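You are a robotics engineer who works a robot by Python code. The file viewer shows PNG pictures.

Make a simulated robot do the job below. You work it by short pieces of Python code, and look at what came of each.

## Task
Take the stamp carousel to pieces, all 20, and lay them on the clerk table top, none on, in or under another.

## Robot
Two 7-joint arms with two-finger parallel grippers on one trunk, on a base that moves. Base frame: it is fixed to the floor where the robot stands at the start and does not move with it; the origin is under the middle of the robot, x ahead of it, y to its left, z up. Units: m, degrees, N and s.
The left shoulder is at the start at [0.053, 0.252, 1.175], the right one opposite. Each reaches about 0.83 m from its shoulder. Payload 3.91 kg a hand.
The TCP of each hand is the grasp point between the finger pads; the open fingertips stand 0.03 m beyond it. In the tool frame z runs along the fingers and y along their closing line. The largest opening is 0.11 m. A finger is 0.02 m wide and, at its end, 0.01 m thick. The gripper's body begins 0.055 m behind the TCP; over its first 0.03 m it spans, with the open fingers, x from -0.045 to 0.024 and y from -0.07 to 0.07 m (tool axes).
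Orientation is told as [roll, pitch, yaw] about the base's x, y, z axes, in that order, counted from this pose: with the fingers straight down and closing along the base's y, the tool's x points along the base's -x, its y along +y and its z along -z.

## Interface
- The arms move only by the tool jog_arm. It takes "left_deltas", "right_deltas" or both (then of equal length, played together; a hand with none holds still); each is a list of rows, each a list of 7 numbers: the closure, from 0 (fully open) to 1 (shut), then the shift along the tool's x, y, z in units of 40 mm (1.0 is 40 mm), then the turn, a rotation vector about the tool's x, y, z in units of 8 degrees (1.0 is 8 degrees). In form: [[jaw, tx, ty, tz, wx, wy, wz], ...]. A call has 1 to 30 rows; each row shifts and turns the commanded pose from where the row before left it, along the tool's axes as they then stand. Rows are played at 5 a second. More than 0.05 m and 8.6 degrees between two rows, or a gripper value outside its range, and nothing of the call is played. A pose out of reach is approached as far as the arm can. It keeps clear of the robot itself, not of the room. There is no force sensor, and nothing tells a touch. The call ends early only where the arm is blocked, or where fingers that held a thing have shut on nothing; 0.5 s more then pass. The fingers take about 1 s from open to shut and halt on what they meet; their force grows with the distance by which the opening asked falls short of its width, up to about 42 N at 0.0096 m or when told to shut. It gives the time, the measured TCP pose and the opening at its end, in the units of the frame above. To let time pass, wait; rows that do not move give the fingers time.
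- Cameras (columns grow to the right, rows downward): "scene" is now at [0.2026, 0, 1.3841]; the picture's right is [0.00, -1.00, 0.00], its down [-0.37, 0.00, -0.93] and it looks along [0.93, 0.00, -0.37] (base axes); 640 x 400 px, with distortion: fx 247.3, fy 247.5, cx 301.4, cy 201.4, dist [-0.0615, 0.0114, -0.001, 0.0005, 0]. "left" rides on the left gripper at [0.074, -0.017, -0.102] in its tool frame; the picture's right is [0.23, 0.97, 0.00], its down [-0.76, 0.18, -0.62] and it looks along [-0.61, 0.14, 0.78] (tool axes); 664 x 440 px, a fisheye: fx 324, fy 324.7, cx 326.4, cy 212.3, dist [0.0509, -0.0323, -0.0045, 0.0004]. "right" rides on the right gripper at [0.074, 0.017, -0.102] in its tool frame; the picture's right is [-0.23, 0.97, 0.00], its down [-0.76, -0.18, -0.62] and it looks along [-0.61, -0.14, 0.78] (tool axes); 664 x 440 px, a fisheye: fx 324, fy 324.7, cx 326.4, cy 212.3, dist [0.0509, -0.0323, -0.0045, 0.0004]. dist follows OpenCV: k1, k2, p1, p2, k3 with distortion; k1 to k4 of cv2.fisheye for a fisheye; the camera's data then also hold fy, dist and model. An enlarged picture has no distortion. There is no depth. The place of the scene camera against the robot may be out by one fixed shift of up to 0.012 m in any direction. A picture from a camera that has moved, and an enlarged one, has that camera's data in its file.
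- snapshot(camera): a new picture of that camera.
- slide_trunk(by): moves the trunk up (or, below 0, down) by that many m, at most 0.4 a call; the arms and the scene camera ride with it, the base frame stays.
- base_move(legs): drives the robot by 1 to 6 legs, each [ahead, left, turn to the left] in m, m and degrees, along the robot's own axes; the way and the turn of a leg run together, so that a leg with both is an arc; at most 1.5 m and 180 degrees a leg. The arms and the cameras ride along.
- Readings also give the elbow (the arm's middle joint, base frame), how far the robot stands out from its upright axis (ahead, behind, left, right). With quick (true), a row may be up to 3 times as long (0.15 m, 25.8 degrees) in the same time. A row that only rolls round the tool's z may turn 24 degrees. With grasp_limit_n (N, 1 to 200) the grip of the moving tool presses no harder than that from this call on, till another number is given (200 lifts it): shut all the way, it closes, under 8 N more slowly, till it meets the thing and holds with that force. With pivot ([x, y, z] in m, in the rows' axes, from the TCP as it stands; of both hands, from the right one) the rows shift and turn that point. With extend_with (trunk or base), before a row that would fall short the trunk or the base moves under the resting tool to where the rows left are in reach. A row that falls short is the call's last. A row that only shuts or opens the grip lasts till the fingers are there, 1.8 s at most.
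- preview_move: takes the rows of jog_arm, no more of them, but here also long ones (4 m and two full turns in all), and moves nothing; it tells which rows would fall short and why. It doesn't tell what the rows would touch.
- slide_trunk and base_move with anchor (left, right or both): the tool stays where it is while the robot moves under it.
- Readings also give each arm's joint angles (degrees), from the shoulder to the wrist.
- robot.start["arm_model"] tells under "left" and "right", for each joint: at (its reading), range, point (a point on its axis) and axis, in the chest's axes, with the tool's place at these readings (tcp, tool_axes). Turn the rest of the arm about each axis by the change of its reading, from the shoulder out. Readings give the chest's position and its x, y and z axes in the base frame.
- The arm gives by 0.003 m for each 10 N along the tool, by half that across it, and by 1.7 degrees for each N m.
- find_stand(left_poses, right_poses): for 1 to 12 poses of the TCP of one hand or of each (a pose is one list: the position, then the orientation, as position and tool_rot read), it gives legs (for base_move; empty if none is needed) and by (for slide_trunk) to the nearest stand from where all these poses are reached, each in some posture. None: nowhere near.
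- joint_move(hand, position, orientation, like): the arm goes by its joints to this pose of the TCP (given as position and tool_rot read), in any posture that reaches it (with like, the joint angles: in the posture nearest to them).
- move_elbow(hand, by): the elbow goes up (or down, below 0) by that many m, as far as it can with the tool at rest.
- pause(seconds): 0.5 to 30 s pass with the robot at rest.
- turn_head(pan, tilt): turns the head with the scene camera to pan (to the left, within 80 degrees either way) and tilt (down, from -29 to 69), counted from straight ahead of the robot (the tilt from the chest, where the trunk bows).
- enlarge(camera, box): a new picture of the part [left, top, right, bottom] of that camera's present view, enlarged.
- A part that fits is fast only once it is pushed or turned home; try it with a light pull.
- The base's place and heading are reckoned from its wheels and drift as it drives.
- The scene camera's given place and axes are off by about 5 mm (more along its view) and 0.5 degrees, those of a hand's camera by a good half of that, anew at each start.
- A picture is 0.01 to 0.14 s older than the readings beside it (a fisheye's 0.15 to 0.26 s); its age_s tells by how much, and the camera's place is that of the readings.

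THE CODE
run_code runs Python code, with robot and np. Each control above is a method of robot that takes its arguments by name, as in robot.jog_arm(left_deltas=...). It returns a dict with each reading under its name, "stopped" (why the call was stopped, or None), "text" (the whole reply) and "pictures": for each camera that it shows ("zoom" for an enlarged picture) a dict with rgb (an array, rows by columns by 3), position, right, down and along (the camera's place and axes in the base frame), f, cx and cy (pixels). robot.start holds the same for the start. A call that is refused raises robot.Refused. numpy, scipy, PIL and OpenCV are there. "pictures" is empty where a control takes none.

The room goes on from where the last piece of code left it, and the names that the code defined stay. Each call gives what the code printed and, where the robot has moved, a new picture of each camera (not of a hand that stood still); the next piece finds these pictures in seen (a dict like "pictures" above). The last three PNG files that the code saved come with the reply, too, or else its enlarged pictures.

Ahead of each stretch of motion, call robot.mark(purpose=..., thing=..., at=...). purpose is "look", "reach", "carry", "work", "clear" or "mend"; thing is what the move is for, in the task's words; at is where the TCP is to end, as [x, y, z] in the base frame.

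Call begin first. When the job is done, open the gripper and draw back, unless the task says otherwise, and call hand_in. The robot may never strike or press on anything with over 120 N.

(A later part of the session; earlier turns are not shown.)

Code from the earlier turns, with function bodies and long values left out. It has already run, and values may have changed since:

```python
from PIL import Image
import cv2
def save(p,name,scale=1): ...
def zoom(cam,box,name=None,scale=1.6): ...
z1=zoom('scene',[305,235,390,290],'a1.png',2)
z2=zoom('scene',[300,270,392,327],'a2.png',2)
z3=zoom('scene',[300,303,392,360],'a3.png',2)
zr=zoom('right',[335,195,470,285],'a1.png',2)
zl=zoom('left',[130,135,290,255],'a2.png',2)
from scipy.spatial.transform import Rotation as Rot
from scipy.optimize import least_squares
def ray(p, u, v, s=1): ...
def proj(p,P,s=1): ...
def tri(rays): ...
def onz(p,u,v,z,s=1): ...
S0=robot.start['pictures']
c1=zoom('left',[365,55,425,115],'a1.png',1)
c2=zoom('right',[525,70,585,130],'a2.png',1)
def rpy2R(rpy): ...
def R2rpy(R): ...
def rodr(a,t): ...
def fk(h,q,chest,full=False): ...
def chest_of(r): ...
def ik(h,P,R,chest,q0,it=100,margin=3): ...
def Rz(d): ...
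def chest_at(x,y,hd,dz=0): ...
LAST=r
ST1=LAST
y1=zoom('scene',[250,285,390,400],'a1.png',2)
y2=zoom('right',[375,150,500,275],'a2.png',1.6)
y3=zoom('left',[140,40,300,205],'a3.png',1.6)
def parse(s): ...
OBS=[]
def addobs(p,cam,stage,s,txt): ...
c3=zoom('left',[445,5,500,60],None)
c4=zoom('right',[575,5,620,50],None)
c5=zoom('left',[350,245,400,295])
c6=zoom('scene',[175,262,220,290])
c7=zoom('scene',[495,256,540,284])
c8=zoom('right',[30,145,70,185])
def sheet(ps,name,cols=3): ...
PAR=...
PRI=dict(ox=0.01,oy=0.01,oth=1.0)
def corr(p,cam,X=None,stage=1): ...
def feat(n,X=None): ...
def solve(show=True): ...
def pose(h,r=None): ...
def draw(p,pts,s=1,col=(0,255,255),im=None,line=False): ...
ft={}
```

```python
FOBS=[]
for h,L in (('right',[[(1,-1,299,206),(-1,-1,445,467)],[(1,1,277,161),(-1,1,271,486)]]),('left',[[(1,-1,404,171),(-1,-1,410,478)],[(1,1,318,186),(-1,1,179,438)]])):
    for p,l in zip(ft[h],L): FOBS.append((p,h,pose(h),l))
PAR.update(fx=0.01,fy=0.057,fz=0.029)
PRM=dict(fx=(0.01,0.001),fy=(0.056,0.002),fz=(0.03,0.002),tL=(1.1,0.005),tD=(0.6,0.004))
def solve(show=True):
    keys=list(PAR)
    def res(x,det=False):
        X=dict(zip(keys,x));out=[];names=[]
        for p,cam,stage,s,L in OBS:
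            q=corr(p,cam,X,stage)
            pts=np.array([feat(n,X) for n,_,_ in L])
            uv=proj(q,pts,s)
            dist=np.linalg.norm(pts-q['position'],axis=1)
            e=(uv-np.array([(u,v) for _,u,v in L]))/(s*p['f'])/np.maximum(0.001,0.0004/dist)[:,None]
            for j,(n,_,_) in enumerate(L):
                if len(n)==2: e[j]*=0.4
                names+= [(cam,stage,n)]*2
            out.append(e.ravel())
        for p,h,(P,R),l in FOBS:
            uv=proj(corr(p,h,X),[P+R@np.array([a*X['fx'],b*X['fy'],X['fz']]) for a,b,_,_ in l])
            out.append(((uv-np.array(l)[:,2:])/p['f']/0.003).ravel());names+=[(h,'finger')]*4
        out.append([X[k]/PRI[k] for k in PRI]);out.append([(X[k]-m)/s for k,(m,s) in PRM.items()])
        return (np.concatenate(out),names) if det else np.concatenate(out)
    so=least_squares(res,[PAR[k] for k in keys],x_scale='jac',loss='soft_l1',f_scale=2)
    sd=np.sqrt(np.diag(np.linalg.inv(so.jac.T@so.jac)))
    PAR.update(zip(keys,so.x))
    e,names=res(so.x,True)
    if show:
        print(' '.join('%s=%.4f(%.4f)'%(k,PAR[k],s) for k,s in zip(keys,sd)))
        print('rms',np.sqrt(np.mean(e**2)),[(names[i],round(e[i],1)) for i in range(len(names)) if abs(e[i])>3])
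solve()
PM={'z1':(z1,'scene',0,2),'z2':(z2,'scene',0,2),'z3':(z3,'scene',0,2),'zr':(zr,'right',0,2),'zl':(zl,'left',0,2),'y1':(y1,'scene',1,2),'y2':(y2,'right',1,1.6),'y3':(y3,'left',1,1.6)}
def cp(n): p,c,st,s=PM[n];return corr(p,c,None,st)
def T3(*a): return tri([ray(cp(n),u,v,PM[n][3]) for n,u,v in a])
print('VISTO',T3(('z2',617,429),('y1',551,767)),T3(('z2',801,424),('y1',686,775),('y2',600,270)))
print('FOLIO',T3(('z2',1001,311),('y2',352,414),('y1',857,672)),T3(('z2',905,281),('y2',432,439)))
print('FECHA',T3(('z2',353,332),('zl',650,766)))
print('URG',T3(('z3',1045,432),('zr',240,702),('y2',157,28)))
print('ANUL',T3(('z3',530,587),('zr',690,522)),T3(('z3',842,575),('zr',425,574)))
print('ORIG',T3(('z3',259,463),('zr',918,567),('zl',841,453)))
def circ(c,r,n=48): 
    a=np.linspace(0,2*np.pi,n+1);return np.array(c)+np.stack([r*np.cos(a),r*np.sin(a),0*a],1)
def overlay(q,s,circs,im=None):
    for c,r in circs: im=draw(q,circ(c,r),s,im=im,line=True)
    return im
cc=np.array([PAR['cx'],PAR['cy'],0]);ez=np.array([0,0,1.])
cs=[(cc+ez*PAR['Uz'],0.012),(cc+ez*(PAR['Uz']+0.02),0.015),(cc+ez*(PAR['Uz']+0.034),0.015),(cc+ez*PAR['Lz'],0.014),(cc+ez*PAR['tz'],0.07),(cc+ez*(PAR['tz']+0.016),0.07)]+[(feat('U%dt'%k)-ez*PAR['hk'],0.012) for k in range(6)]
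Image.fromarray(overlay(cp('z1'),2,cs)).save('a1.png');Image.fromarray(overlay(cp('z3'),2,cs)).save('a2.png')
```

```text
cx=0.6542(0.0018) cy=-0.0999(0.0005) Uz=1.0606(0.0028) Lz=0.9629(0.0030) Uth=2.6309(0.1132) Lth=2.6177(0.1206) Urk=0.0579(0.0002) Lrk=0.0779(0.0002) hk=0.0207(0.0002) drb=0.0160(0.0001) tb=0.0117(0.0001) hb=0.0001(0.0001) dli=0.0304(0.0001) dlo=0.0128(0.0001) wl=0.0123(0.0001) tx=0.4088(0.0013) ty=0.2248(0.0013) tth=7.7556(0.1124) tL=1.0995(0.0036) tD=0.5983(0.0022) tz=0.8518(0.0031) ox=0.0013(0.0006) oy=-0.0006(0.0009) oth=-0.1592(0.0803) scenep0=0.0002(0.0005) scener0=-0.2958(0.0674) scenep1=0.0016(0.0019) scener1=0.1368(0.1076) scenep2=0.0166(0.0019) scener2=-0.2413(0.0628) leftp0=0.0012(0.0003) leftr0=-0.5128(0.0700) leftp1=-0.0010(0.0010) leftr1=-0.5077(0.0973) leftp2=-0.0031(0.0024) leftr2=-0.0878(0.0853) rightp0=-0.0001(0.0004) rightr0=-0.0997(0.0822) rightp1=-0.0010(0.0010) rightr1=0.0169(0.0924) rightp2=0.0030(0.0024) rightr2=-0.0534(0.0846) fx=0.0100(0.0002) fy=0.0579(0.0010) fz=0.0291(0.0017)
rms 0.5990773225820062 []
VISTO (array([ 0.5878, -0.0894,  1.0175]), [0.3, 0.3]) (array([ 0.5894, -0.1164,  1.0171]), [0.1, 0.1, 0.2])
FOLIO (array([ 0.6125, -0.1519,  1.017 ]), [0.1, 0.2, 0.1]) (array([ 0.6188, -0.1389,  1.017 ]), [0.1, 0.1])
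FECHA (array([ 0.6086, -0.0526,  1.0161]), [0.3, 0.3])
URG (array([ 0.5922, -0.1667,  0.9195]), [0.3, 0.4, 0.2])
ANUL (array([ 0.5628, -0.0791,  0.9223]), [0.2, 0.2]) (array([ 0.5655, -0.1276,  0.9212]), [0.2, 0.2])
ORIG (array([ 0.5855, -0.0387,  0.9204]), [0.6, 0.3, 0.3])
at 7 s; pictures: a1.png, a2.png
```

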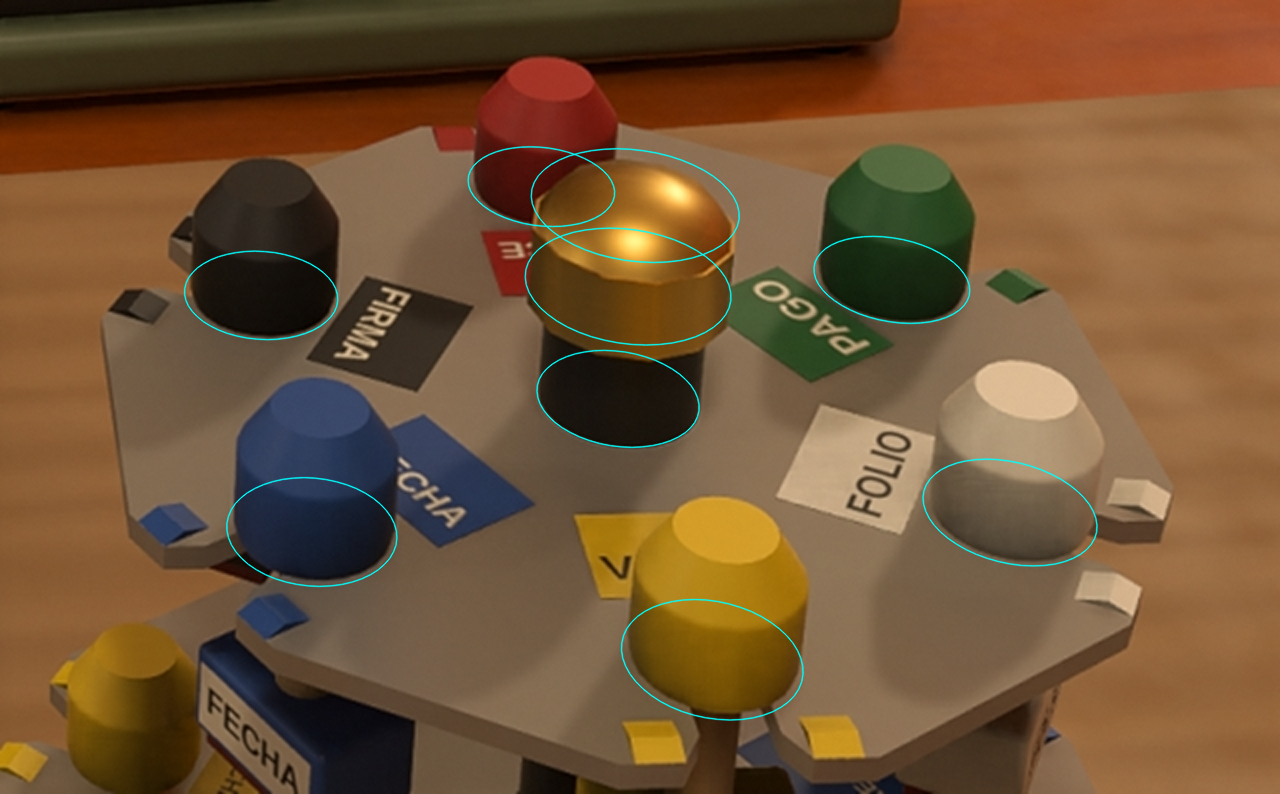

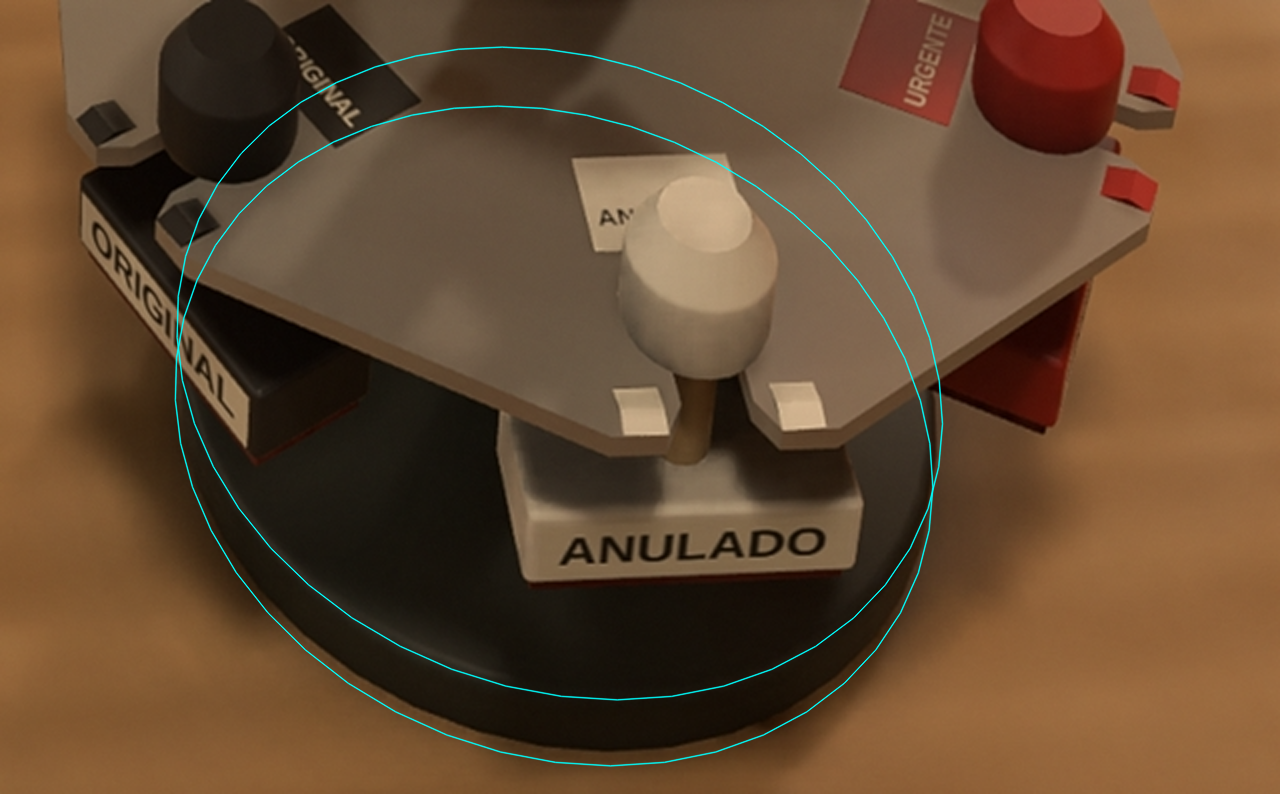

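```python
from scipy.spatial.transform import Slerp
def Ry_(yaw,pitch=0,roll=0): return rpy2R([roll,pitch,yaw])
CMD={h:pose(h) for h in('left','right')}
JAW={'left':0.0,'right':0.0}
def jw(w): return float(np.clip(1-w/0.11,0,1))
def plan(P0,R0_,wps,vmax=0.045,wmax=8.0,acc=0.014):
    """wps: dicts p, R(optional key orientation), b(blend radius), v(speed limit per row on the segment that ends here)"""
    Ps=[np.array(P0,float)]+[np.array(w['p'],float) for w in wps]
    n=len(Ps);L=[np.linalg.norm(Ps[i+1]-Ps[i]) for i in range(n-1)]
    keyi=[0]+[i+1 for i,w in enumerate(wps) if w.get('R') is not None];keyR=[R0_]+[w['R'] for w in wps if w.get('R') is not None]
    if keyi[-1]!=n-1: keyi.append(n-1);keyR.append(keyR[-1])
    L=[max(l,1e-4) for l in L];S=np.r_[0,np.cumsum(L)]
    sl=Slerp(S[keyi],Rot.from_matrix(np.array(keyR)))
    ss=np.unique(np.concatenate([np.linspace(S[i],S[i+1],max(60,int(L[i]/0.001))) for i in range(n-1)]))
    lin=lambda s:np.stack([np.interp(s,S,np.array(Ps)[:,j]) for j in range(3)],-1)
    X=lin(ss)
    for i in range(1,n-1):
        b=wps[i-1].get('b',0.0)
        if b==0: continue
        b0,b1=(b,b) if np.isscalar(b) else b
        b0=min(b0,L[i-1]*(0.5 if i>1 and wps[i-2].get('b',0) else 0.95));b1=min(b1,L[i]*(0.5 if i<n-2 and wps[i].get('b',0) else 0.95))
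        m=(ss>S[i]-b0)&(ss<S[i]+b1);t=((ss[m]-S[i]+b0)/(b0+b1))[:,None]
        X[m]=(1-t)**2*lin(S[i]-b0)+2*t*(1-t)*Ps[i]+t**2*lin(S[i]+b1)
    RR=sl(ss);dl=np.linalg.norm(np.diff(X,axis=0),axis=1);da=np.degrees((RR[:-1].inv()*RR[1:]).magnitude())
    dm=np.maximum(np.maximum(dl,da/wmax*vmax),1e-9)
    seg=np.clip(np.searchsorted(S,ss,side='left')-1,0,n-2)
    v=np.array([min(vmax,wps[j].get('v',vmax)) for j in seg])
    for i in range(1,n-1):
        if not wps[i-1].get('b',0): v[np.argmin(abs(ss-S[i]))]=wps[i-1].get('vc',0.004)
    v[0]=v[-1]=0
    for i in range(len(dm)): v[i+1]=min(v[i+1],np.sqrt(v[i]**2+2*acc*dm[i]))
    for i in range(len(dm)-1,-1,-1): v[i]=min(v[i],np.sqrt(v[i+1]**2+2*acc*dm[i]))
    T=np.r_[0,np.cumsum(2*dm/np.maximum(v[:-1]+v[1:],1e-9))]
    N=max(1,int(np.ceil(T[-1])));tt=np.linspace(0,T[-1],N+1)[1:]
    s2=np.clip(np.interp(tt,T,ss),0,S[-1])
    PP=np.stack([np.interp(tt,T,X[:,j]) for j in range(3)],1)
    return PP,sl(s2).as_matrix(),np.clip(np.searchsorted(S,s2-1e-9,side='left')-1,0,n-2)
def mkrows(h,wps,**kw):
    P,R=CMD[h];PP,RR,seg=plan(P,R,wps,**kw);rows=[];js=[];j=JAW[h]
    for w in wps: j=w.get('j',j);js.append(j)
    for p,r,sg in zip(PP,RR,seg):
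        rows.append([float(js[sg])]+[float(a) for a in R.T@(p-P)/0.04]+[float(a) for a in Rot.from_matrix(R.T@r).as_rotvec(degrees=True)/8]);P,R=p,r
    return rows,PP,RR
STD=set(LAST.keys())|set(robot.start.keys())
def brief(r,h):
    extra=[l for l in r['text'].split('\n') if l.split(':')[0] not in robot.start]
    P,R=pose(h,r)
    print(h,'t',r['time'],P,r[h+'_tool_rot'],'w',r[h+'_grip_width'],'err mm',((P-CMD[h][0])*1000).round(1),'deg',Rot.from_matrix(R@CMD[h][1].T).as_rotvec(degrees=True).round(2),'q',np.round(r[h+'_joint angles']).astype(int).tolist(),'elb',r[h+'_elbow'],'chz',r['chest position'][2],r['stopped'] or '',extra or '')
    return extra
class Halt(Exception): pass
def go(h,wps,dry=False,force=None,**kw):
    global LAST
    rows,PP,RR=mkrows(h,wps,**kw)
    if dry:
        print(len(rows),'rows',robot.preview_move(**{h+'_deltas':rows[:30]})['text']);return rows,PP,RR
    for i in range(0,len(rows),30):
        ch=rows[i:i+30]
        t=robot.preview_move(**{h+'_deltas':ch})['text']
        if 'every row is in reach' not in t: raise Halt(t)
        a={h+'_deltas':ch}
        if force: a['grasp_limit_n']=force
        LAST=robot.jog_arm(**a);k=i+len(ch)-1
        CMD[h]=(PP[k],RR[k]);JAW[h]=ch[-1][0]
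        ex=brief(LAST,h)
        if LAST['stopped'] or any(('stopped' in e) or ('short' in e) for e in ex):
            CMD[h]=pose(h);raise Halt(str(ex))
    return LAST
def grip(h,j,force=None):
    global LAST
    a={h+'_deltas':[[float(j),0,0,0,0,0,0]]}
    if force: a['grasp_limit_n']=force
    LAST=robot.jog_arm(**a);JAW[h]=j;brief(LAST,h);return LAST[h+'_grip_width']
def tab(u,v,z=0): return np.array([0.6542,-0.0999,z])+Rz(7.75)@np.array([u,v,0])
def slot(n): 
    a=PAR[n[0]+'th']+60*int(n[1]);return feat(n+'t')-ez*PAR['hk'],np.array([np.cos(np.radians(a)),np.sin(np.radians(a)),0]),(a+90)%180-90
K,er,yaw=slot('U2');print(K,er,yaw)
W=[dict(p=K+ez*0.11+er*0.01,R=Ry_(yaw),b=0.03,j=jw(0.044)),dict(p=K+ez*0.068,R=Ry_(yaw))]
rows,PP,RR=go('left',W,dry=True);print(np.array(rows).round(2));print(PP)
```

```text
[ 0.623  -0.0511  1.0606] [-0.5392  0.8422  0.    ] -57.3690779890984
13 rows every row is in reach
[[ 0.6  -0.04 -0.03  0.05 -0.    0.    0.14]
 [ 0.6  -0.12 -0.08  0.15 -0.    0.    0.41]
 [ 0.6  -0.21 -0.11  0.24 -0.    0.    0.68]
 [ 0.6  -0.29 -0.12  0.33 -0.    0.    0.91]
 [ 0.6  -0.32 -0.09  0.34 -0.    0.    0.93]
 [ 0.6  -0.33 -0.05  0.34 -0.    0.    0.93]
 [ 0.6  -0.33 -0.    0.33 -0.    0.    0.93]
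 [ 0.6  -0.33  0.04  0.33 -0.    0.    0.93]
 [ 0.6  -0.32  0.08  0.34 -0.    0.    0.93]
 [ 0.6  -0.25  0.08  0.36 -0.    0.    0.91]
 [ 0.6  -0.23  0.08  0.53 -0.    0.    0.28]
 [ 0.6  -0.12  0.01  0.44  0.    0.    0.  ]
 [ 0.6  -0.04  0.    0.15  0.    0.    0.  ]]
[[ 0.5185  0.0063  1.2831]
 [ 0.5237  0.0038  1.2773]
 [ 0.5322 -0.0004  1.2676]
 [ 0.5437 -0.0061  1.2546]
 [ 0.5554 -0.0119  1.2412]
 [ 0.5672 -0.0178  1.2278]
 [ 0.579  -0.0236  1.2144]
 [ 0.5908 -0.0295  1.201 ]
 [ 0.6024 -0.0353  1.1875]
 [ 0.6116 -0.0404  1.1733]
 [ 0.6194 -0.0462  1.1522]
 [ 0.6222 -0.05    1.1345]
 [ 0.623  -0.0511  1.1286]]
at 7 s; pictures: scene
```

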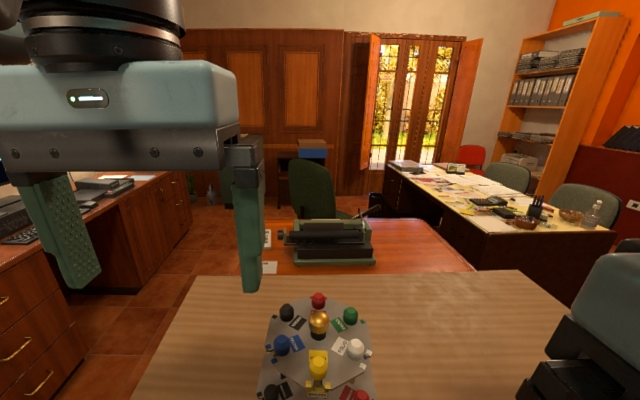

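```python
robot.mark(purpose='reach',thing='blue FECHA stamp',at=(K+ez*0.033).tolist())
go('left',W)
def zoomat(cam,P,half,quiet=True):
    s=robot.snapshot(camera=cam)['pictures'][cam]
    u,v=proj(corr(s,cam),P)[0];H,Wd=s['rgb'].shape[:2]
    hv=half if cam!='scene' else half*0.62
    box=[max(0,u-half),max(0,v-hv),min(Wd,u+half),min(H,v+hv)]
    return robot.enlarge(camera=cam,box=[int(round(b)) for b in box])['pictures']['zoom']
def allfeat(T,ks=range(6),tops=True):
    return [T+str(k)+s for k in ks for s in (['t'] if tops else [])+['b+','b-','i+','i-','o+','o-']]
g1=zoomat('left',K-er*0.02,100)
Image.fromarray(draw(corr(g1,'left'),[feat(n) for n in allfeat('U')],1.5)).save('a1.png')
g2=zoomat('scene',K+ez*0.02-er*0.02,60)
P,R=pose('left');w=LAST['left_grip_width']/2+0.003
Image.fromarray(draw(corr(g2,'scene'),[feat(n) for n in allfeat('U')]+[P+R@np.array([x,y,0.03]) for x in(-.01,.01) for y in (-w,w)],1.5)).save('a2.png')
```

```text
left t 10.1 [ 0.6237 -0.0521  1.1296] [0.0, 0.0, -57.7] w 0.0443 err mm [ 0.7 -1.   1. ] deg [ 0.    0.   -0.33] q [129, 16, -85, 93, 106, -98, 15] elb [0.5074, 0.2283, 1.2703] chz 1.1819  ["left joints allow a turn about the tool's z of: [190.0, -180.0]"]
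at 10 s; pictures: scene, left, a1.png, a2.png
```

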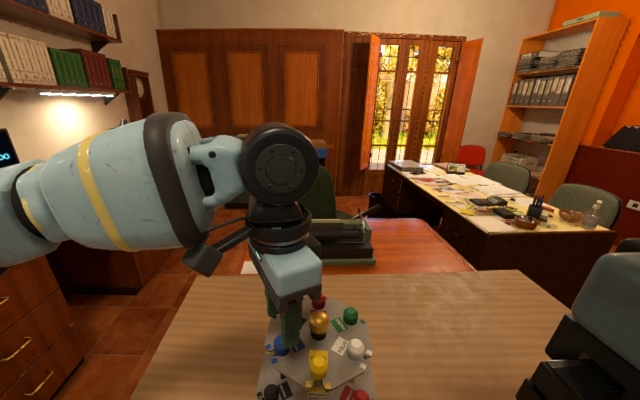

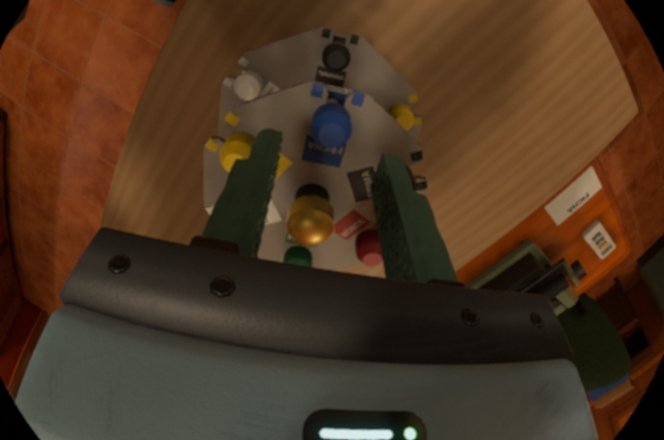

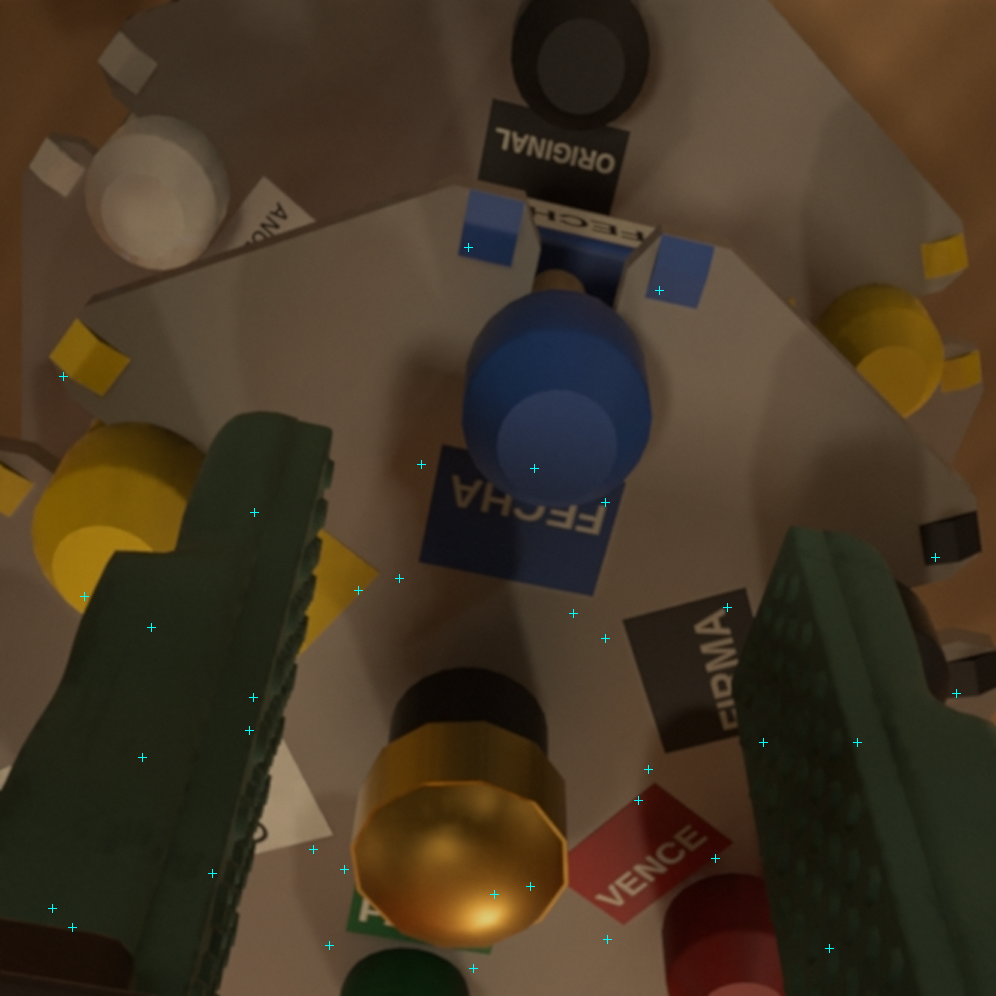

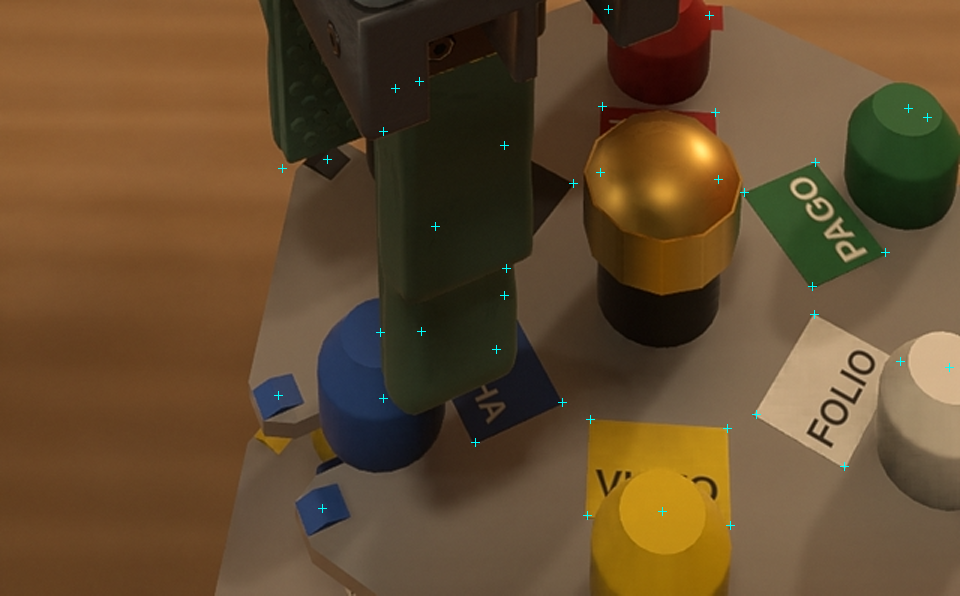

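```python
addobs(g1,'left',1,1.5,"U2t 557 444;U2b+ 492 228;U2b- 680 271;U3b- 90 357;U1b+ 950 538;U2o+ 444 445;U2i+ 419 561;U2i- 594 596;U2o- 626 482;U3i- 379 573;U1i+ 623 620;U1o+ 745 588;U1i- 666 752;U0i+ 655 782;U0o+ 732 842;U0o- 624 923;U4i+ 333 834;L2t 581 66;L3t 143 217;L3b- 128 63;L3b+ 59 166;L1b+ 945 257;L2o+ 493 99;L2o- 630 131;L3o- 264 176")
FOBS=[(p,h,PR,l,0.11) for p,h,PR,l in FOBS]
FOBS.append((g1,'left',pose('left'),[(1,-1,332/1.5,428/1.5),(1,1,791/1.5,526/1.5)],LAST['left_grip_width']))
def solve(show=True):
    for p,cam,stage,s,L in OBS:
        g='n'+cam[0]+'%.3f_%.3f_%.3f'%tuple(p['position'])
        p['g']=g
        for i in range(3):
            if g+'p%d'%i not in PAR:
                PAR[g+'p%d'%i]=0.;PRI[g+'p%d'%i]=0.0005;PAR[g+'r%d'%i]=0.;PRI[g+'r%d'%i]=0.06
    keys=list(PAR)
    def res(x,det=False):
        X=dict(zip(keys,x));out=[];names=[]
        for p,cam,stage,s,L in OBS:
            Y=dict(X)
            for i in range(3):
                for t in 'pr': Y[cam+t+str(i)]+=X[p['g']+t+str(i)]
            q=corr(p,cam,Y,stage)
            pts=np.array([feat(n,X) for n,_,_ in L])
            uv=proj(q,pts,s)
            dist=np.linalg.norm(pts-q['position'],axis=1)
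            e=(uv-np.array([(u,v) for _,u,v in L]))/(s*p['f'])/np.maximum(0.001,0.0003/dist)[:,None]
            for j,(n,_,_) in enumerate(L):
                if len(n)==2: e[j]*=0.4
                names+= [(cam,stage,n)]*2
            out.append(e.ravel())
        for p,h,(P,R),l,w in FOBS:
            uv=proj(corr(p,h,X),[P+R@np.array([a*X['fx'],b*(X['fy']-0.055+w/2),X['fz']]) for a,b,_,_ in l])
            out.append(((uv-np.array(l)[:,2:])/p['f']/0.003).ravel());names+=[(h,'finger')]*2*len(l)
        out.append([X[k]/PRI[k] for k in PRI]);out.append([(X[k]-m)/s for k,(m,s) in PRM.items()])
        return (np.concatenate(out),names) if det else np.concatenate(out)
    so=least_squares(res,[PAR[k] for k in keys],x_scale='jac',max_nfev=15)
    sd=np.sqrt(np.diag(np.linalg.inv(so.jac.T@so.jac)))
    PAR.update(zip(keys,so.x))
    e,names=res(so.x,True)
    if show:
        print(' '.join('%s=%.4f(%.4f)'%(k,PAR[k],s) for k,s in zip(keys,sd) if k[0]!='n' and k not in('drb','tb','hb','dli','dlo','wl','tx','ty','tth','ox','oy','oth')))
        print('rms',np.sqrt(np.mean(e**2)),[(names[i],round(e[i],1)) for i in range(len(names)) if abs(e[i])>3])
solve()
print({k:round(v/PRI[k],1) for k,v in PAR.items() if k[0]=='n' and abs(v/PRI[k])>1})
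```

```text
cx=0.6567(0.0007) cy=-0.0993(0.0005) Uz=1.0543(0.0018) Lz=0.9557(0.0019) Uth=2.7396(0.1195) Lth=2.7066(0.1246) Urk=0.0584(0.0002) Lrk=0.0785(0.0002) hk=0.0209(0.0001) tL=1.1035(0.0034) tD=0.5999(0.0020) tz=0.8467(0.0023) scenep0=-0.0009(0.0008) scener0=-0.1669(0.0868) scenep1=0.0057(0.0017) scener1=0.1270(0.1275) scenep2=0.0172(0.0011) scener2=-0.3205(0.0751) leftp0=0.0002(0.0003) leftr0=-0.2116(0.0682) leftp1=-0.0003(0.0010) leftr1=-0.3083(0.0942) leftp2=0.0007(0.0015) leftr2=-0.0732(0.0948) rightp0=-0.0004(0.0004) rightr0=0.1818(0.0981) rightp1=-0.0004(0.0010) rightr1=0.0578(0.1006) rightp2=0.0067(0.0015) rightr2=-0.1841(0.0969) fx=0.0097(0.0002) fy=0.0562(0.0004) fz=0.0281(0.0016)
rms 0.5239990806490039 []
{'nl0.279_0.077_1.388r0': np.float64(-1.0), 'nr0.375_-0.238_1.330p2': np.float64(1.0), 'nl0.447_-0.019_1.388p2': np.float64(1.2), 'nl0.571_0.000_1.233p2': np.float64(-2.3)}
at 10 s; pictures: none, as the robot has not moved
```

```python
K,er,yaw=slot('U2');print(K)
go('left',[dict(p=K+ez*0.055,b=0.005),dict(p=K+ez*0.033,v=0.015)])
g3=zoomat('left',K-er*0.01,110)
Image.fromarray(draw(corr(g3,'left'),[feat(n) for n in allfeat('U')],1.5)).save('a1.png')
g2=zoomat('scene',K+ez*0.01-er*0.01,45)
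P,R=pose('left');w=LAST['left_grip_width']/2+0.001
Image.fromarray(draw(corr(g2,'scene'),[P+R@np.array([x,y,0.028]) for x in(-.01,.01) for y in (-w,w)],1)).save('a2.png')
```

```text
[ 0.6252 -0.0502  1.0543]
left t 11.3 [ 0.6253 -0.0506  1.0869] [0.0, 0.0, -57.7] w 0.0443 err mm [ 0.1 -0.4 -0.4] deg [ 0.    0.   -0.33] q [126, 17, -88, 96, 103, -94, 16] elb [0.5104, 0.231, 1.2475] chz 1.1822  ["left joints allow a turn about the tool's z of: [190.0, -160.0]"]
at 11 s; pictures: scene, left, a1.png, a2.png
```

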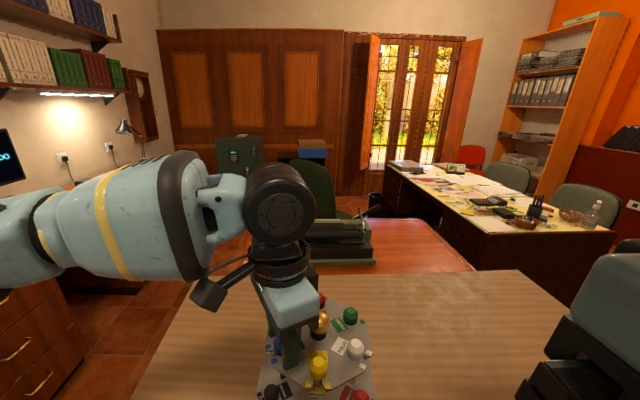

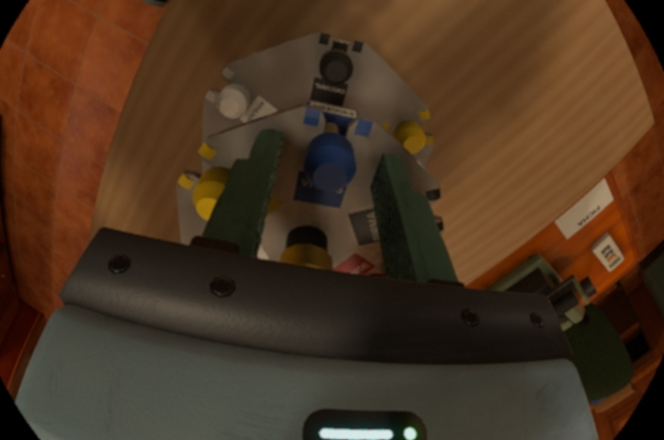

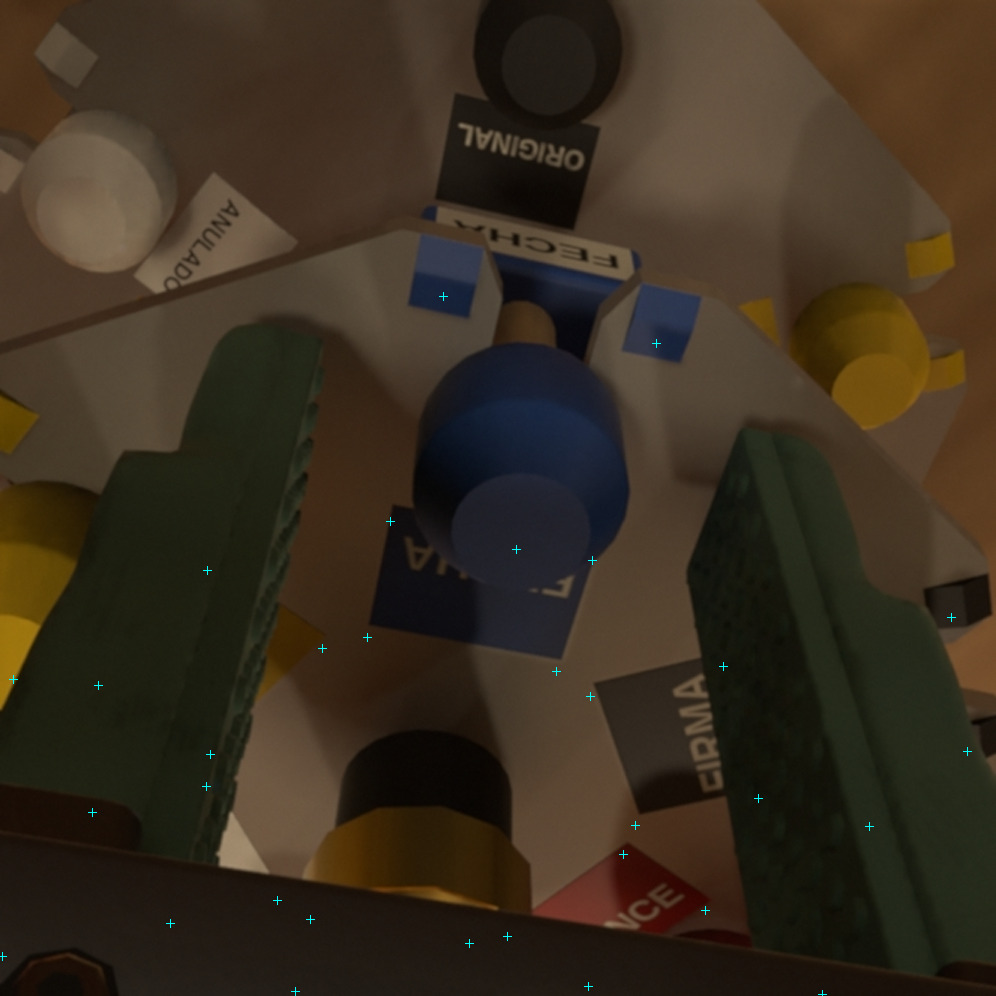

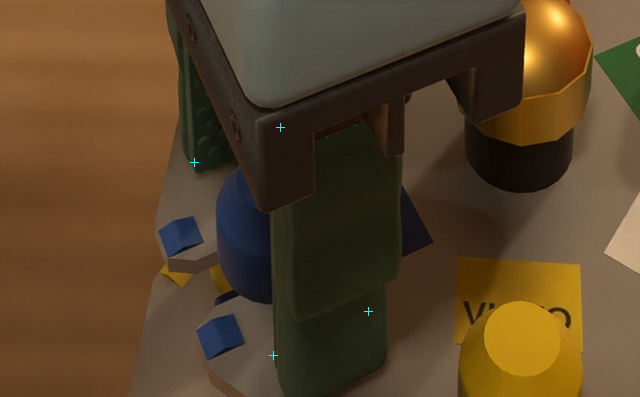

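```python
addobs(g3,'left',1,1.5,"U2t 521 530;U2b+ 445 277;U2b- 661 324;U1b+ 958 602;U2o+ 393 505;U2i+ 369 624;U2i- 561 659;U3i- 326 636;U1i+ 594 683;U1i- 640 814;U0i+ 628 842;U0o+ 709 900;L2t 548 65;L3t 81 211;L3b- 66 55;L1b+ 930 255;L2o+ 455 93;L2o- 600 127;L2i+ 435 199;L3o- 214 172;L3i- 298 242;L3o+ 134 276;L1t 874 391")
solve()
print({k:round(v/PRI[k],1) for k,v in PAR.items() if k[0]=='n' and abs(v/PRI[k])>1})
print(slot('U2'),pose('left')[0])
for p in (g1,g3,y3,zl): print(p['position'],p['along'])
P,R=pose('left');print(R.T@(g3['position']-P),R.T@g3['along'],R.T@g3['right'])
P,R=pose('left',ST1);print(R.T@(y3['position']-P),R.T@y3['along'],R.T@y3['right'])
P,R=pose('left',robot.start);print(R.T@(zl['position']-P),R.T@zl['along'],R.T@zl['right'])
```

```text
cx=0.6566(0.0005) cy=-0.0987(0.0004) Uz=1.0539(0.0017) Lz=0.9553(0.0018) Uth=2.8109(0.1167) Lth=2.7645(0.1203) Urk=0.0584(0.0001) Lrk=0.0786(0.0002) hk=0.0208(0.0001) tL=1.1031(0.0033) tD=0.5997(0.0020) tz=0.8464(0.0022) scenep0=-0.0010(0.0008) scener0=-0.1659(0.0854) scenep1=0.0060(0.0017) scener1=0.0645(0.1259) scenep2=0.0174(0.0011) scener2=-0.3409(0.0746) leftp0=0.0001(0.0003) leftr0=-0.2064(0.0623) leftp1=-0.0003(0.0010) leftr1=-0.2598(0.0867) leftp2=0.0013(0.0015) leftr2=-0.0992(0.0926) rightp0=-0.0004(0.0004) rightr0=0.1939(0.0949) rightp1=-0.0004(0.0010) rightr1=0.1089(0.0990) rightp2=0.0071(0.0015) rightr2=-0.2309(0.0954) fx=0.0097(0.0002) fy=0.0560(0.0003) fz=0.0279(0.0016)
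rms 0.5629250553317521 [(('left', 1, 'L3t'), np.float64(3.9))]
{'nr0.375_-0.238_1.330p1': np.float64(-1.2), 'nl0.571_0.000_1.233r0': np.float64(1.3), 'nl0.571_0.000_1.233p2': np.float64(-3.2), 'nl0.571_0.002_1.190r0': np.float64(-1.0), 'nl0.571_0.002_1.190p1': np.float64(1.9), 'nl0.571_0.002_1.190p2': np.float64(1.7)}
(array([ 0.625 , -0.0497,  1.0539]), array([-0.5419,  0.8405,  0.    ]), np.float64(-57.189077304939275)) [ 0.6253 -0.0506  1.0869]
[0.5707 0.0002 1.2332] [ 0.4445 -0.4362 -0.7823]
[0.571  0.002  1.1902] [ 0.4444 -0.4354 -0.7829]
[ 0.4469 -0.0186  1.3882] [ 0.588   0.2078 -0.7816]
[0.2793 0.0769 1.388 ] [ 0.6061  0.1423 -0.7825]
[ 0.0735 -0.0178 -0.1033] [-0.6055  0.143   0.7829] [0.2308 0.973  0.0008]
[ 0.0724 -0.0179 -0.1031] [-0.6077  0.1413  0.7814] [ 0.2261  0.9742 -0.0003]
[ 0.0745 -0.0172 -0.102 ] [-0.6063  0.1412  0.7825] [0.2279 0.9737 0.0008]
at 11 s; pictures: none, as the robot has not moved
```

```python
MOUNT={}
for h,sg in(('left',1),('right',-1)):
    al=np.array([-0.6065,0.1415*sg,0.7823]);ri=np.array([0.2275*sg,0.9738,0.0]);al/=np.linalg.norm(al);ri-=al*(ri@al);ri/=np.linalg.norm(ri)
    MOUNT[h]=(np.array([0.0737,-0.0173*sg,-0.1023]),ri,np.cross(al,ri),al)
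def handpic(p,h,PR=None):
    P,R=PR or CMD[h];q=dict(p);m=MOUNT[h]
    q['position']=P+R@m[0];q['right']=R@m[1];q['down']=R@m[2];q['along']=R@m[3];return q
# average the two independent readings of each hand picture's place
def avgpose(p,h,PR):
    q=handpic(p,h,PR)
    q['position']=(q['position']+p['position'])/2
    A=np.stack([q[k]+p[k] for k in('right','down','along')],1);U,_,Vt=np.linalg.svd(A);q['right'],q['down'],q['along']=(U@Vt).T
    return q
O2=[]
for p,cam,st,s,L in OBS:
    if cam!='scene':
        PR=pose(cam,robot.start) if st==0 else ((np.array([0.6237,-0.0521,1.1296]),Ry_(-57.7)) if p is g1 else pose('left') if p is g3 else pose(cam,ST1))
        p=avgpose(p,cam,PR)
    O2.append((p,cam,st,s,L))
OBS=O2
FOBS=[(handpic(p,h,PR),h,PR,l,w) for p,h,PR,l,w in FOBS]
for k in [k for k in PAR if k[0]=='n']: del PAR[k],PRI[k]
solve(False)
for k in PRI:
    if k[0]=='n' and k[-2]=='p': PRI[k]=0.0008
solve()
def knob_in_tool(p,h,u,v,s,z):
    q=corr(handpic(p,h),h);P,R=CMD[h];X=onz(q,u,v,z,s);return X,R.T@(X-P)
def pnp(p,h,s,txt,free=('cx','cy','z','th')):
    L=parse(txt);q=corr(handpic(p,h),h) if h!='scene' else corr(p,h);T=L[0][0][0]
    keys=[k if k[0]=='c' else T+k for k in free]
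    def res(x):
        X=dict(PAR);X.update(zip(keys,x))
        return (proj(q,[feat(n,X) for n,_,_ in L],s)-np.array([(u,v) for _,u,v in L])).ravel()
    so=least_squares(res,[PAR[k] for k in keys],x_scale='jac');X=dict(PAR);X.update(zip(keys,so.x));print(dict(zip(keys,so.x.round(4))),'rms',np.sqrt(np.mean(so.fun**2)).round(2));return X
X=pnp(g3,'left',1.5,"U2t 521 530;U2b+ 445 277;U2b- 661 324;U1b+ 958 602;U2o+ 393 505;U2i+ 369 624;U2i- 561 659;U3i- 326 636;U1i+ 594 683;U1i- 640 814;U0i+ 628 842;U0o+ 709 900")
P,R=CMD['left'];print(R.T@(feat('U2t',X)-P))
```

```text
cx=0.6565(0.0007) cy=-0.0992(0.0005) Uz=1.0550(0.0018) Lz=0.9566(0.0019) Uth=2.6575(0.1235) Lth=2.6129(0.1261) Urk=0.0583(0.0002) Lrk=0.0784(0.0002) hk=0.0208(0.0001) tL=1.1021(0.0034) tD=0.5992(0.0021) tz=0.8471(0.0023) scenep0=-0.0012(0.0009) scener0=-0.1519(0.0879) scenep1=0.0055(0.0018) scener1=0.1928(0.1320) scenep2=0.0178(0.0013) scener2=-0.2823(0.0760) leftp0=-0.0002(0.0003) leftr0=-0.2133(0.0652) leftp1=0.0010(0.0010) leftr1=-0.3535(0.0906) leftp2=0.0012(0.0015) leftr2=0.0064(0.0971) rightp0=0.0010(0.0004) rightr0=0.1410(0.1021) rightp1=-0.0002(0.0010) rightr1=0.0026(0.1042) rightp2=0.0068(0.0015) rightr2=-0.1423(0.1011) fx=0.0097(0.0002) fy=0.0562(0.0004) fz=0.0285(0.0016)
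rms 0.5102398428825687 [(('left', 1, 'L3t'), np.float64(4.1))]
{'cx': np.float64(0.6562), 'cy': np.float64(-0.0978), 'Uz': np.float64(1.0545), 'Uth': np.float64(2.9036)} rms 0.62
[0.0014 0.0002 0.012 ]
at 11 s; pictures: none, as the robot has not moved
```

```python
w=grip('left',1.0,force=15)
assert 0.017<w<0.025
P,R=CMD['left'];K,er,yaw=slot('U2')
HANG=P[2]-(1.0545-0.0438)
D=tab(0.14,0.285,PAR['tz']+HANG);print(D,HANG)
robot.mark(purpose='carry',thing='blue FECHA stamp',at=D.tolist())
W=[dict(p=P+ez*0.006,b=0.003,v=0.008),dict(p=P+ez*0.006+er*0.04,R=R,b=(0.008,0.03),v=0.016),dict(p=np.r_[D[:2],P[2]-0.01],R=Ry_(7.75),b=0.08),dict(p=D+ez*0.014)]
go('left',W)
g4=zoomat('left',D-ez*0.05,70);save(g4,'a1.png')
```

```text
left t 13.5 [ 0.6251 -0.0522  1.0874] [0.0, 0.0, -57.7] w 0.022 err mm [-0.1 -2.   0.1] deg [ 0.    0.   -0.33] q [126, 17, -88, 96, 103, -94, 16] elb [0.5104, 0.231, 1.2475] chz 1.1822  ["left joints allow a turn about the tool's z of: [190.0, -160.0]"]
[0.7545 0.2014 0.9237] 0.07661391028761333
left t 17.3 [0.7563 0.2004 0.9389] [-0.2, 0.0, 7.7] w 0.022 err mm [ 1.8 -1.   1.2] deg [-0.2  -0.03 -0.05] q [113, 34, -98, 69, 93, -82, 37] elb [0.4765, 0.3237, 1.1721] chz 1.182  ["left joints allow a turn about the tool's z of: [200.0, -130.0]"]
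at 17 s; pictures: scene, left, a1.png
```

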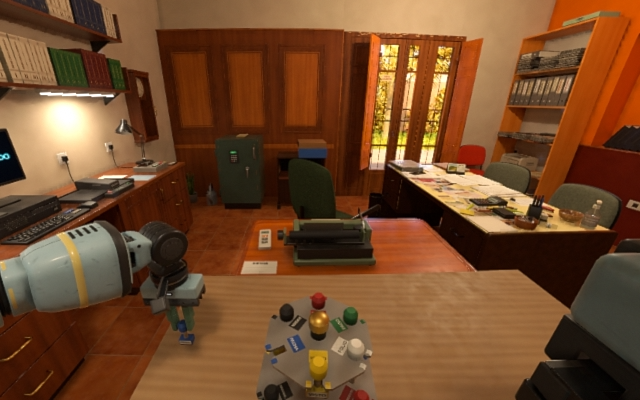

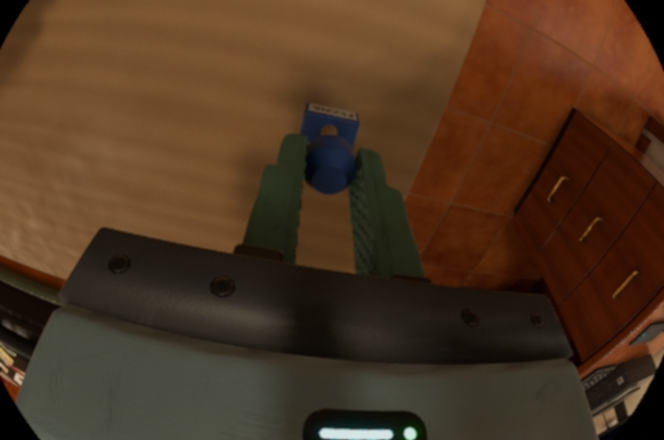

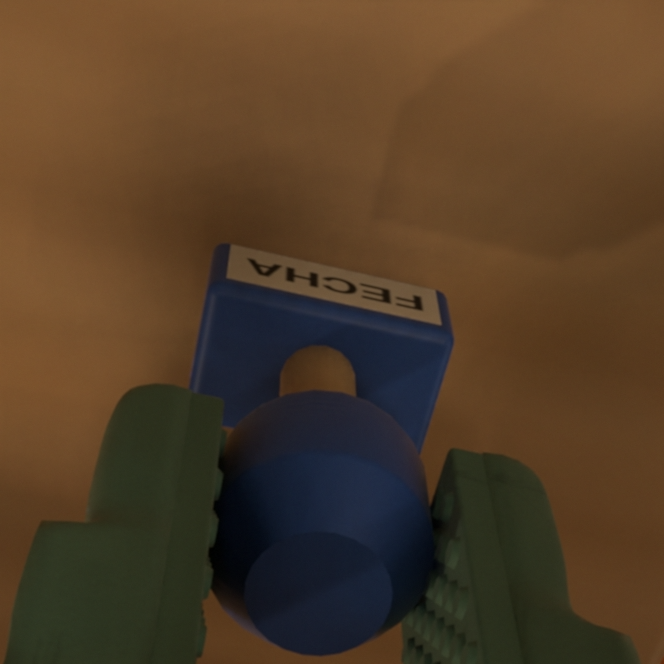

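```python
def brief(r,h):
    extra=[l for l in r['text'].split('\n') if l.split(':')[0] not in robot.start and 'allow a turn' not in l]
    P,R=pose(h,r)
    print(h,'t',r['time'],P,r[h+'_tool_rot'],'w',r[h+'_grip_width'],'err',((P-CMD[h][0])*1000).round(1),Rot.from_matrix(R@CMD[h][1].T).as_rotvec(degrees=True).round(1),'q',np.round(r[h+'_joint angles']).astype(int).tolist(),r['stopped'] or '',extra or '')
    return extra
def hz(h,box=(250,70,410,230)): return robot.enlarge(camera=h,box=list(box))['pictures']['zoom']
def shift(a,b,box):
    A=cv2.cvtColor(a['rgb'],cv2.COLOR_RGB2GRAY).astype(np.float32);B=cv2.cvtColor(b['rgb'],cv2.COLOR_RGB2GRAY).astype(np.float32)
    l,t,r,bo=box;m=cv2.matchTemplate(B,A[t:bo,l:r],cv2.TM_CCOEFF_NORMED);_,mx,_,loc=cv2.minMaxLoc(m);return loc[0]-l,loc[1]-t,round(mx,2)
h0=hz('left')
go('left',[dict(p=D-ez*0.001,v=0.006)])
h1=hz('left')
robot.mark(purpose='clear',thing='blue FECHA stamp',at=(D+ez*0.05).tolist())
grip('left',jw(0.044))
h2=hz('left')
sheet([h0,h1,h2],'a1.png');print(h0['f'],shift(h0,h1,(230,140,440,220)),shift(h1,h2,(230,140,440,220)))
```

```text
left t 18.2 [0.7552 0.1995 0.9277] [-0.2, -0.1, 7.7] w 0.022 err [ 0.7 -1.9  5. ] [-0.2 -0.1 -0.1] q [111, 34, -98, 69, 92, -81, 36]  
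left t 19.3 [0.7553 0.1998 0.9225] [-0.1, -0.1, 7.7] w 0.0438 err [ 0.8 -1.6 -0.2] [-0.1 -0.1 -0.1] q [111, 34, -98, 69, 92, -81, 37]  
1244.7 (0, 0, 0.9) (-1, 9, 0.96)
at 19 s; pictures: scene, left, a1.png
```

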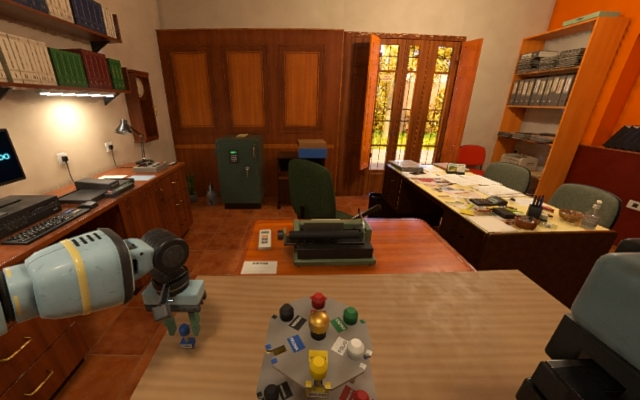

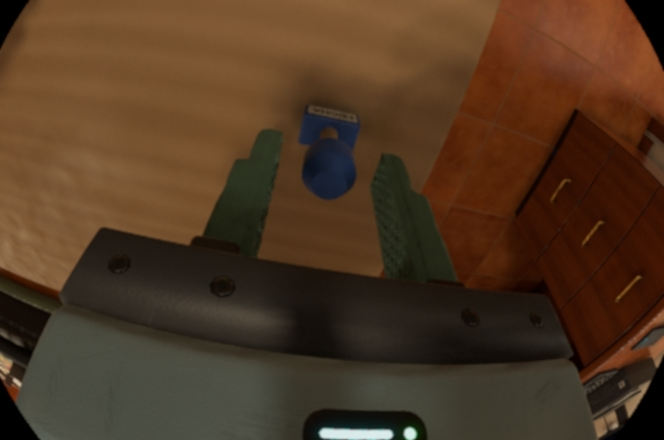

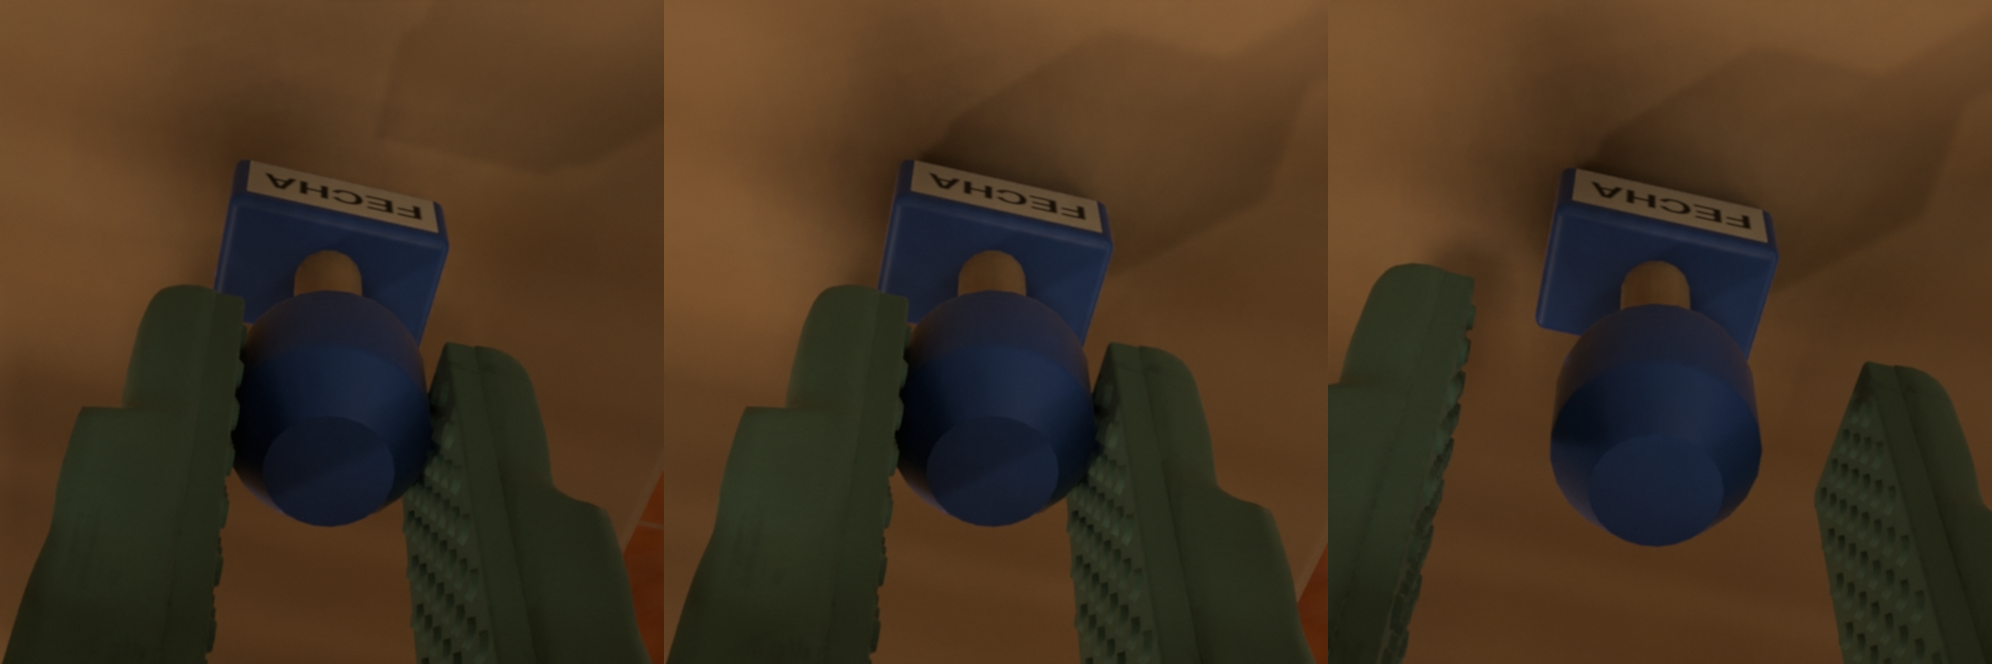

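```python
TZ=0.850
PAR['cx'],PAR['cy'],PAR['Uz'],PAR['Uth']=0.6563,-0.0985,1.0547,2.8
def sz(box=(250,285,390,400)): return robot.enlarge(camera='scene',box=list(box))['pictures']['zoom']
s=sz()
print([shift(y1,s,b) for b in [(215,98,277,152),(348,105,412,160),(353,170,410,238),(185,60,235,122)]])
K,er,yaw=slot('U1');P,R=CMD['left']
robot.mark(purpose='reach',thing='black FIRMA stamp',at=(K+ez*0.033).tolist())
W=[dict(p=P+ez*0.04,R=R,b=0.01),dict(p=np.r_[P[:2]*0.8+K[:2]*0.2,K[2]+0.09],b=0.09),dict(p=K+ez*0.10,R=Ry_(yaw),b=0.04),dict(p=K+ez*0.066)]
rows,PP,RR=go('left',W,dry=True);print(PP[::2])
```

```text
[(0, 0, 0.99), (0, 0, 0.99), (0, 0, 0.99), (0, 0, 0.99)]
13 rows every row is in reach
[[ 0.7545  0.2014  0.9296]
 [ 0.7528  0.1956  0.9838]
 [ 0.746   0.1721  1.069 ]
 [ 0.7306  0.1187  1.1357]
 [ 0.7065  0.035   1.1506]
 [ 0.6854 -0.038   1.1454]
 [ 0.6829 -0.0467  1.1207]]
at 19 s; pictures: scene, 063_zoom.png
```

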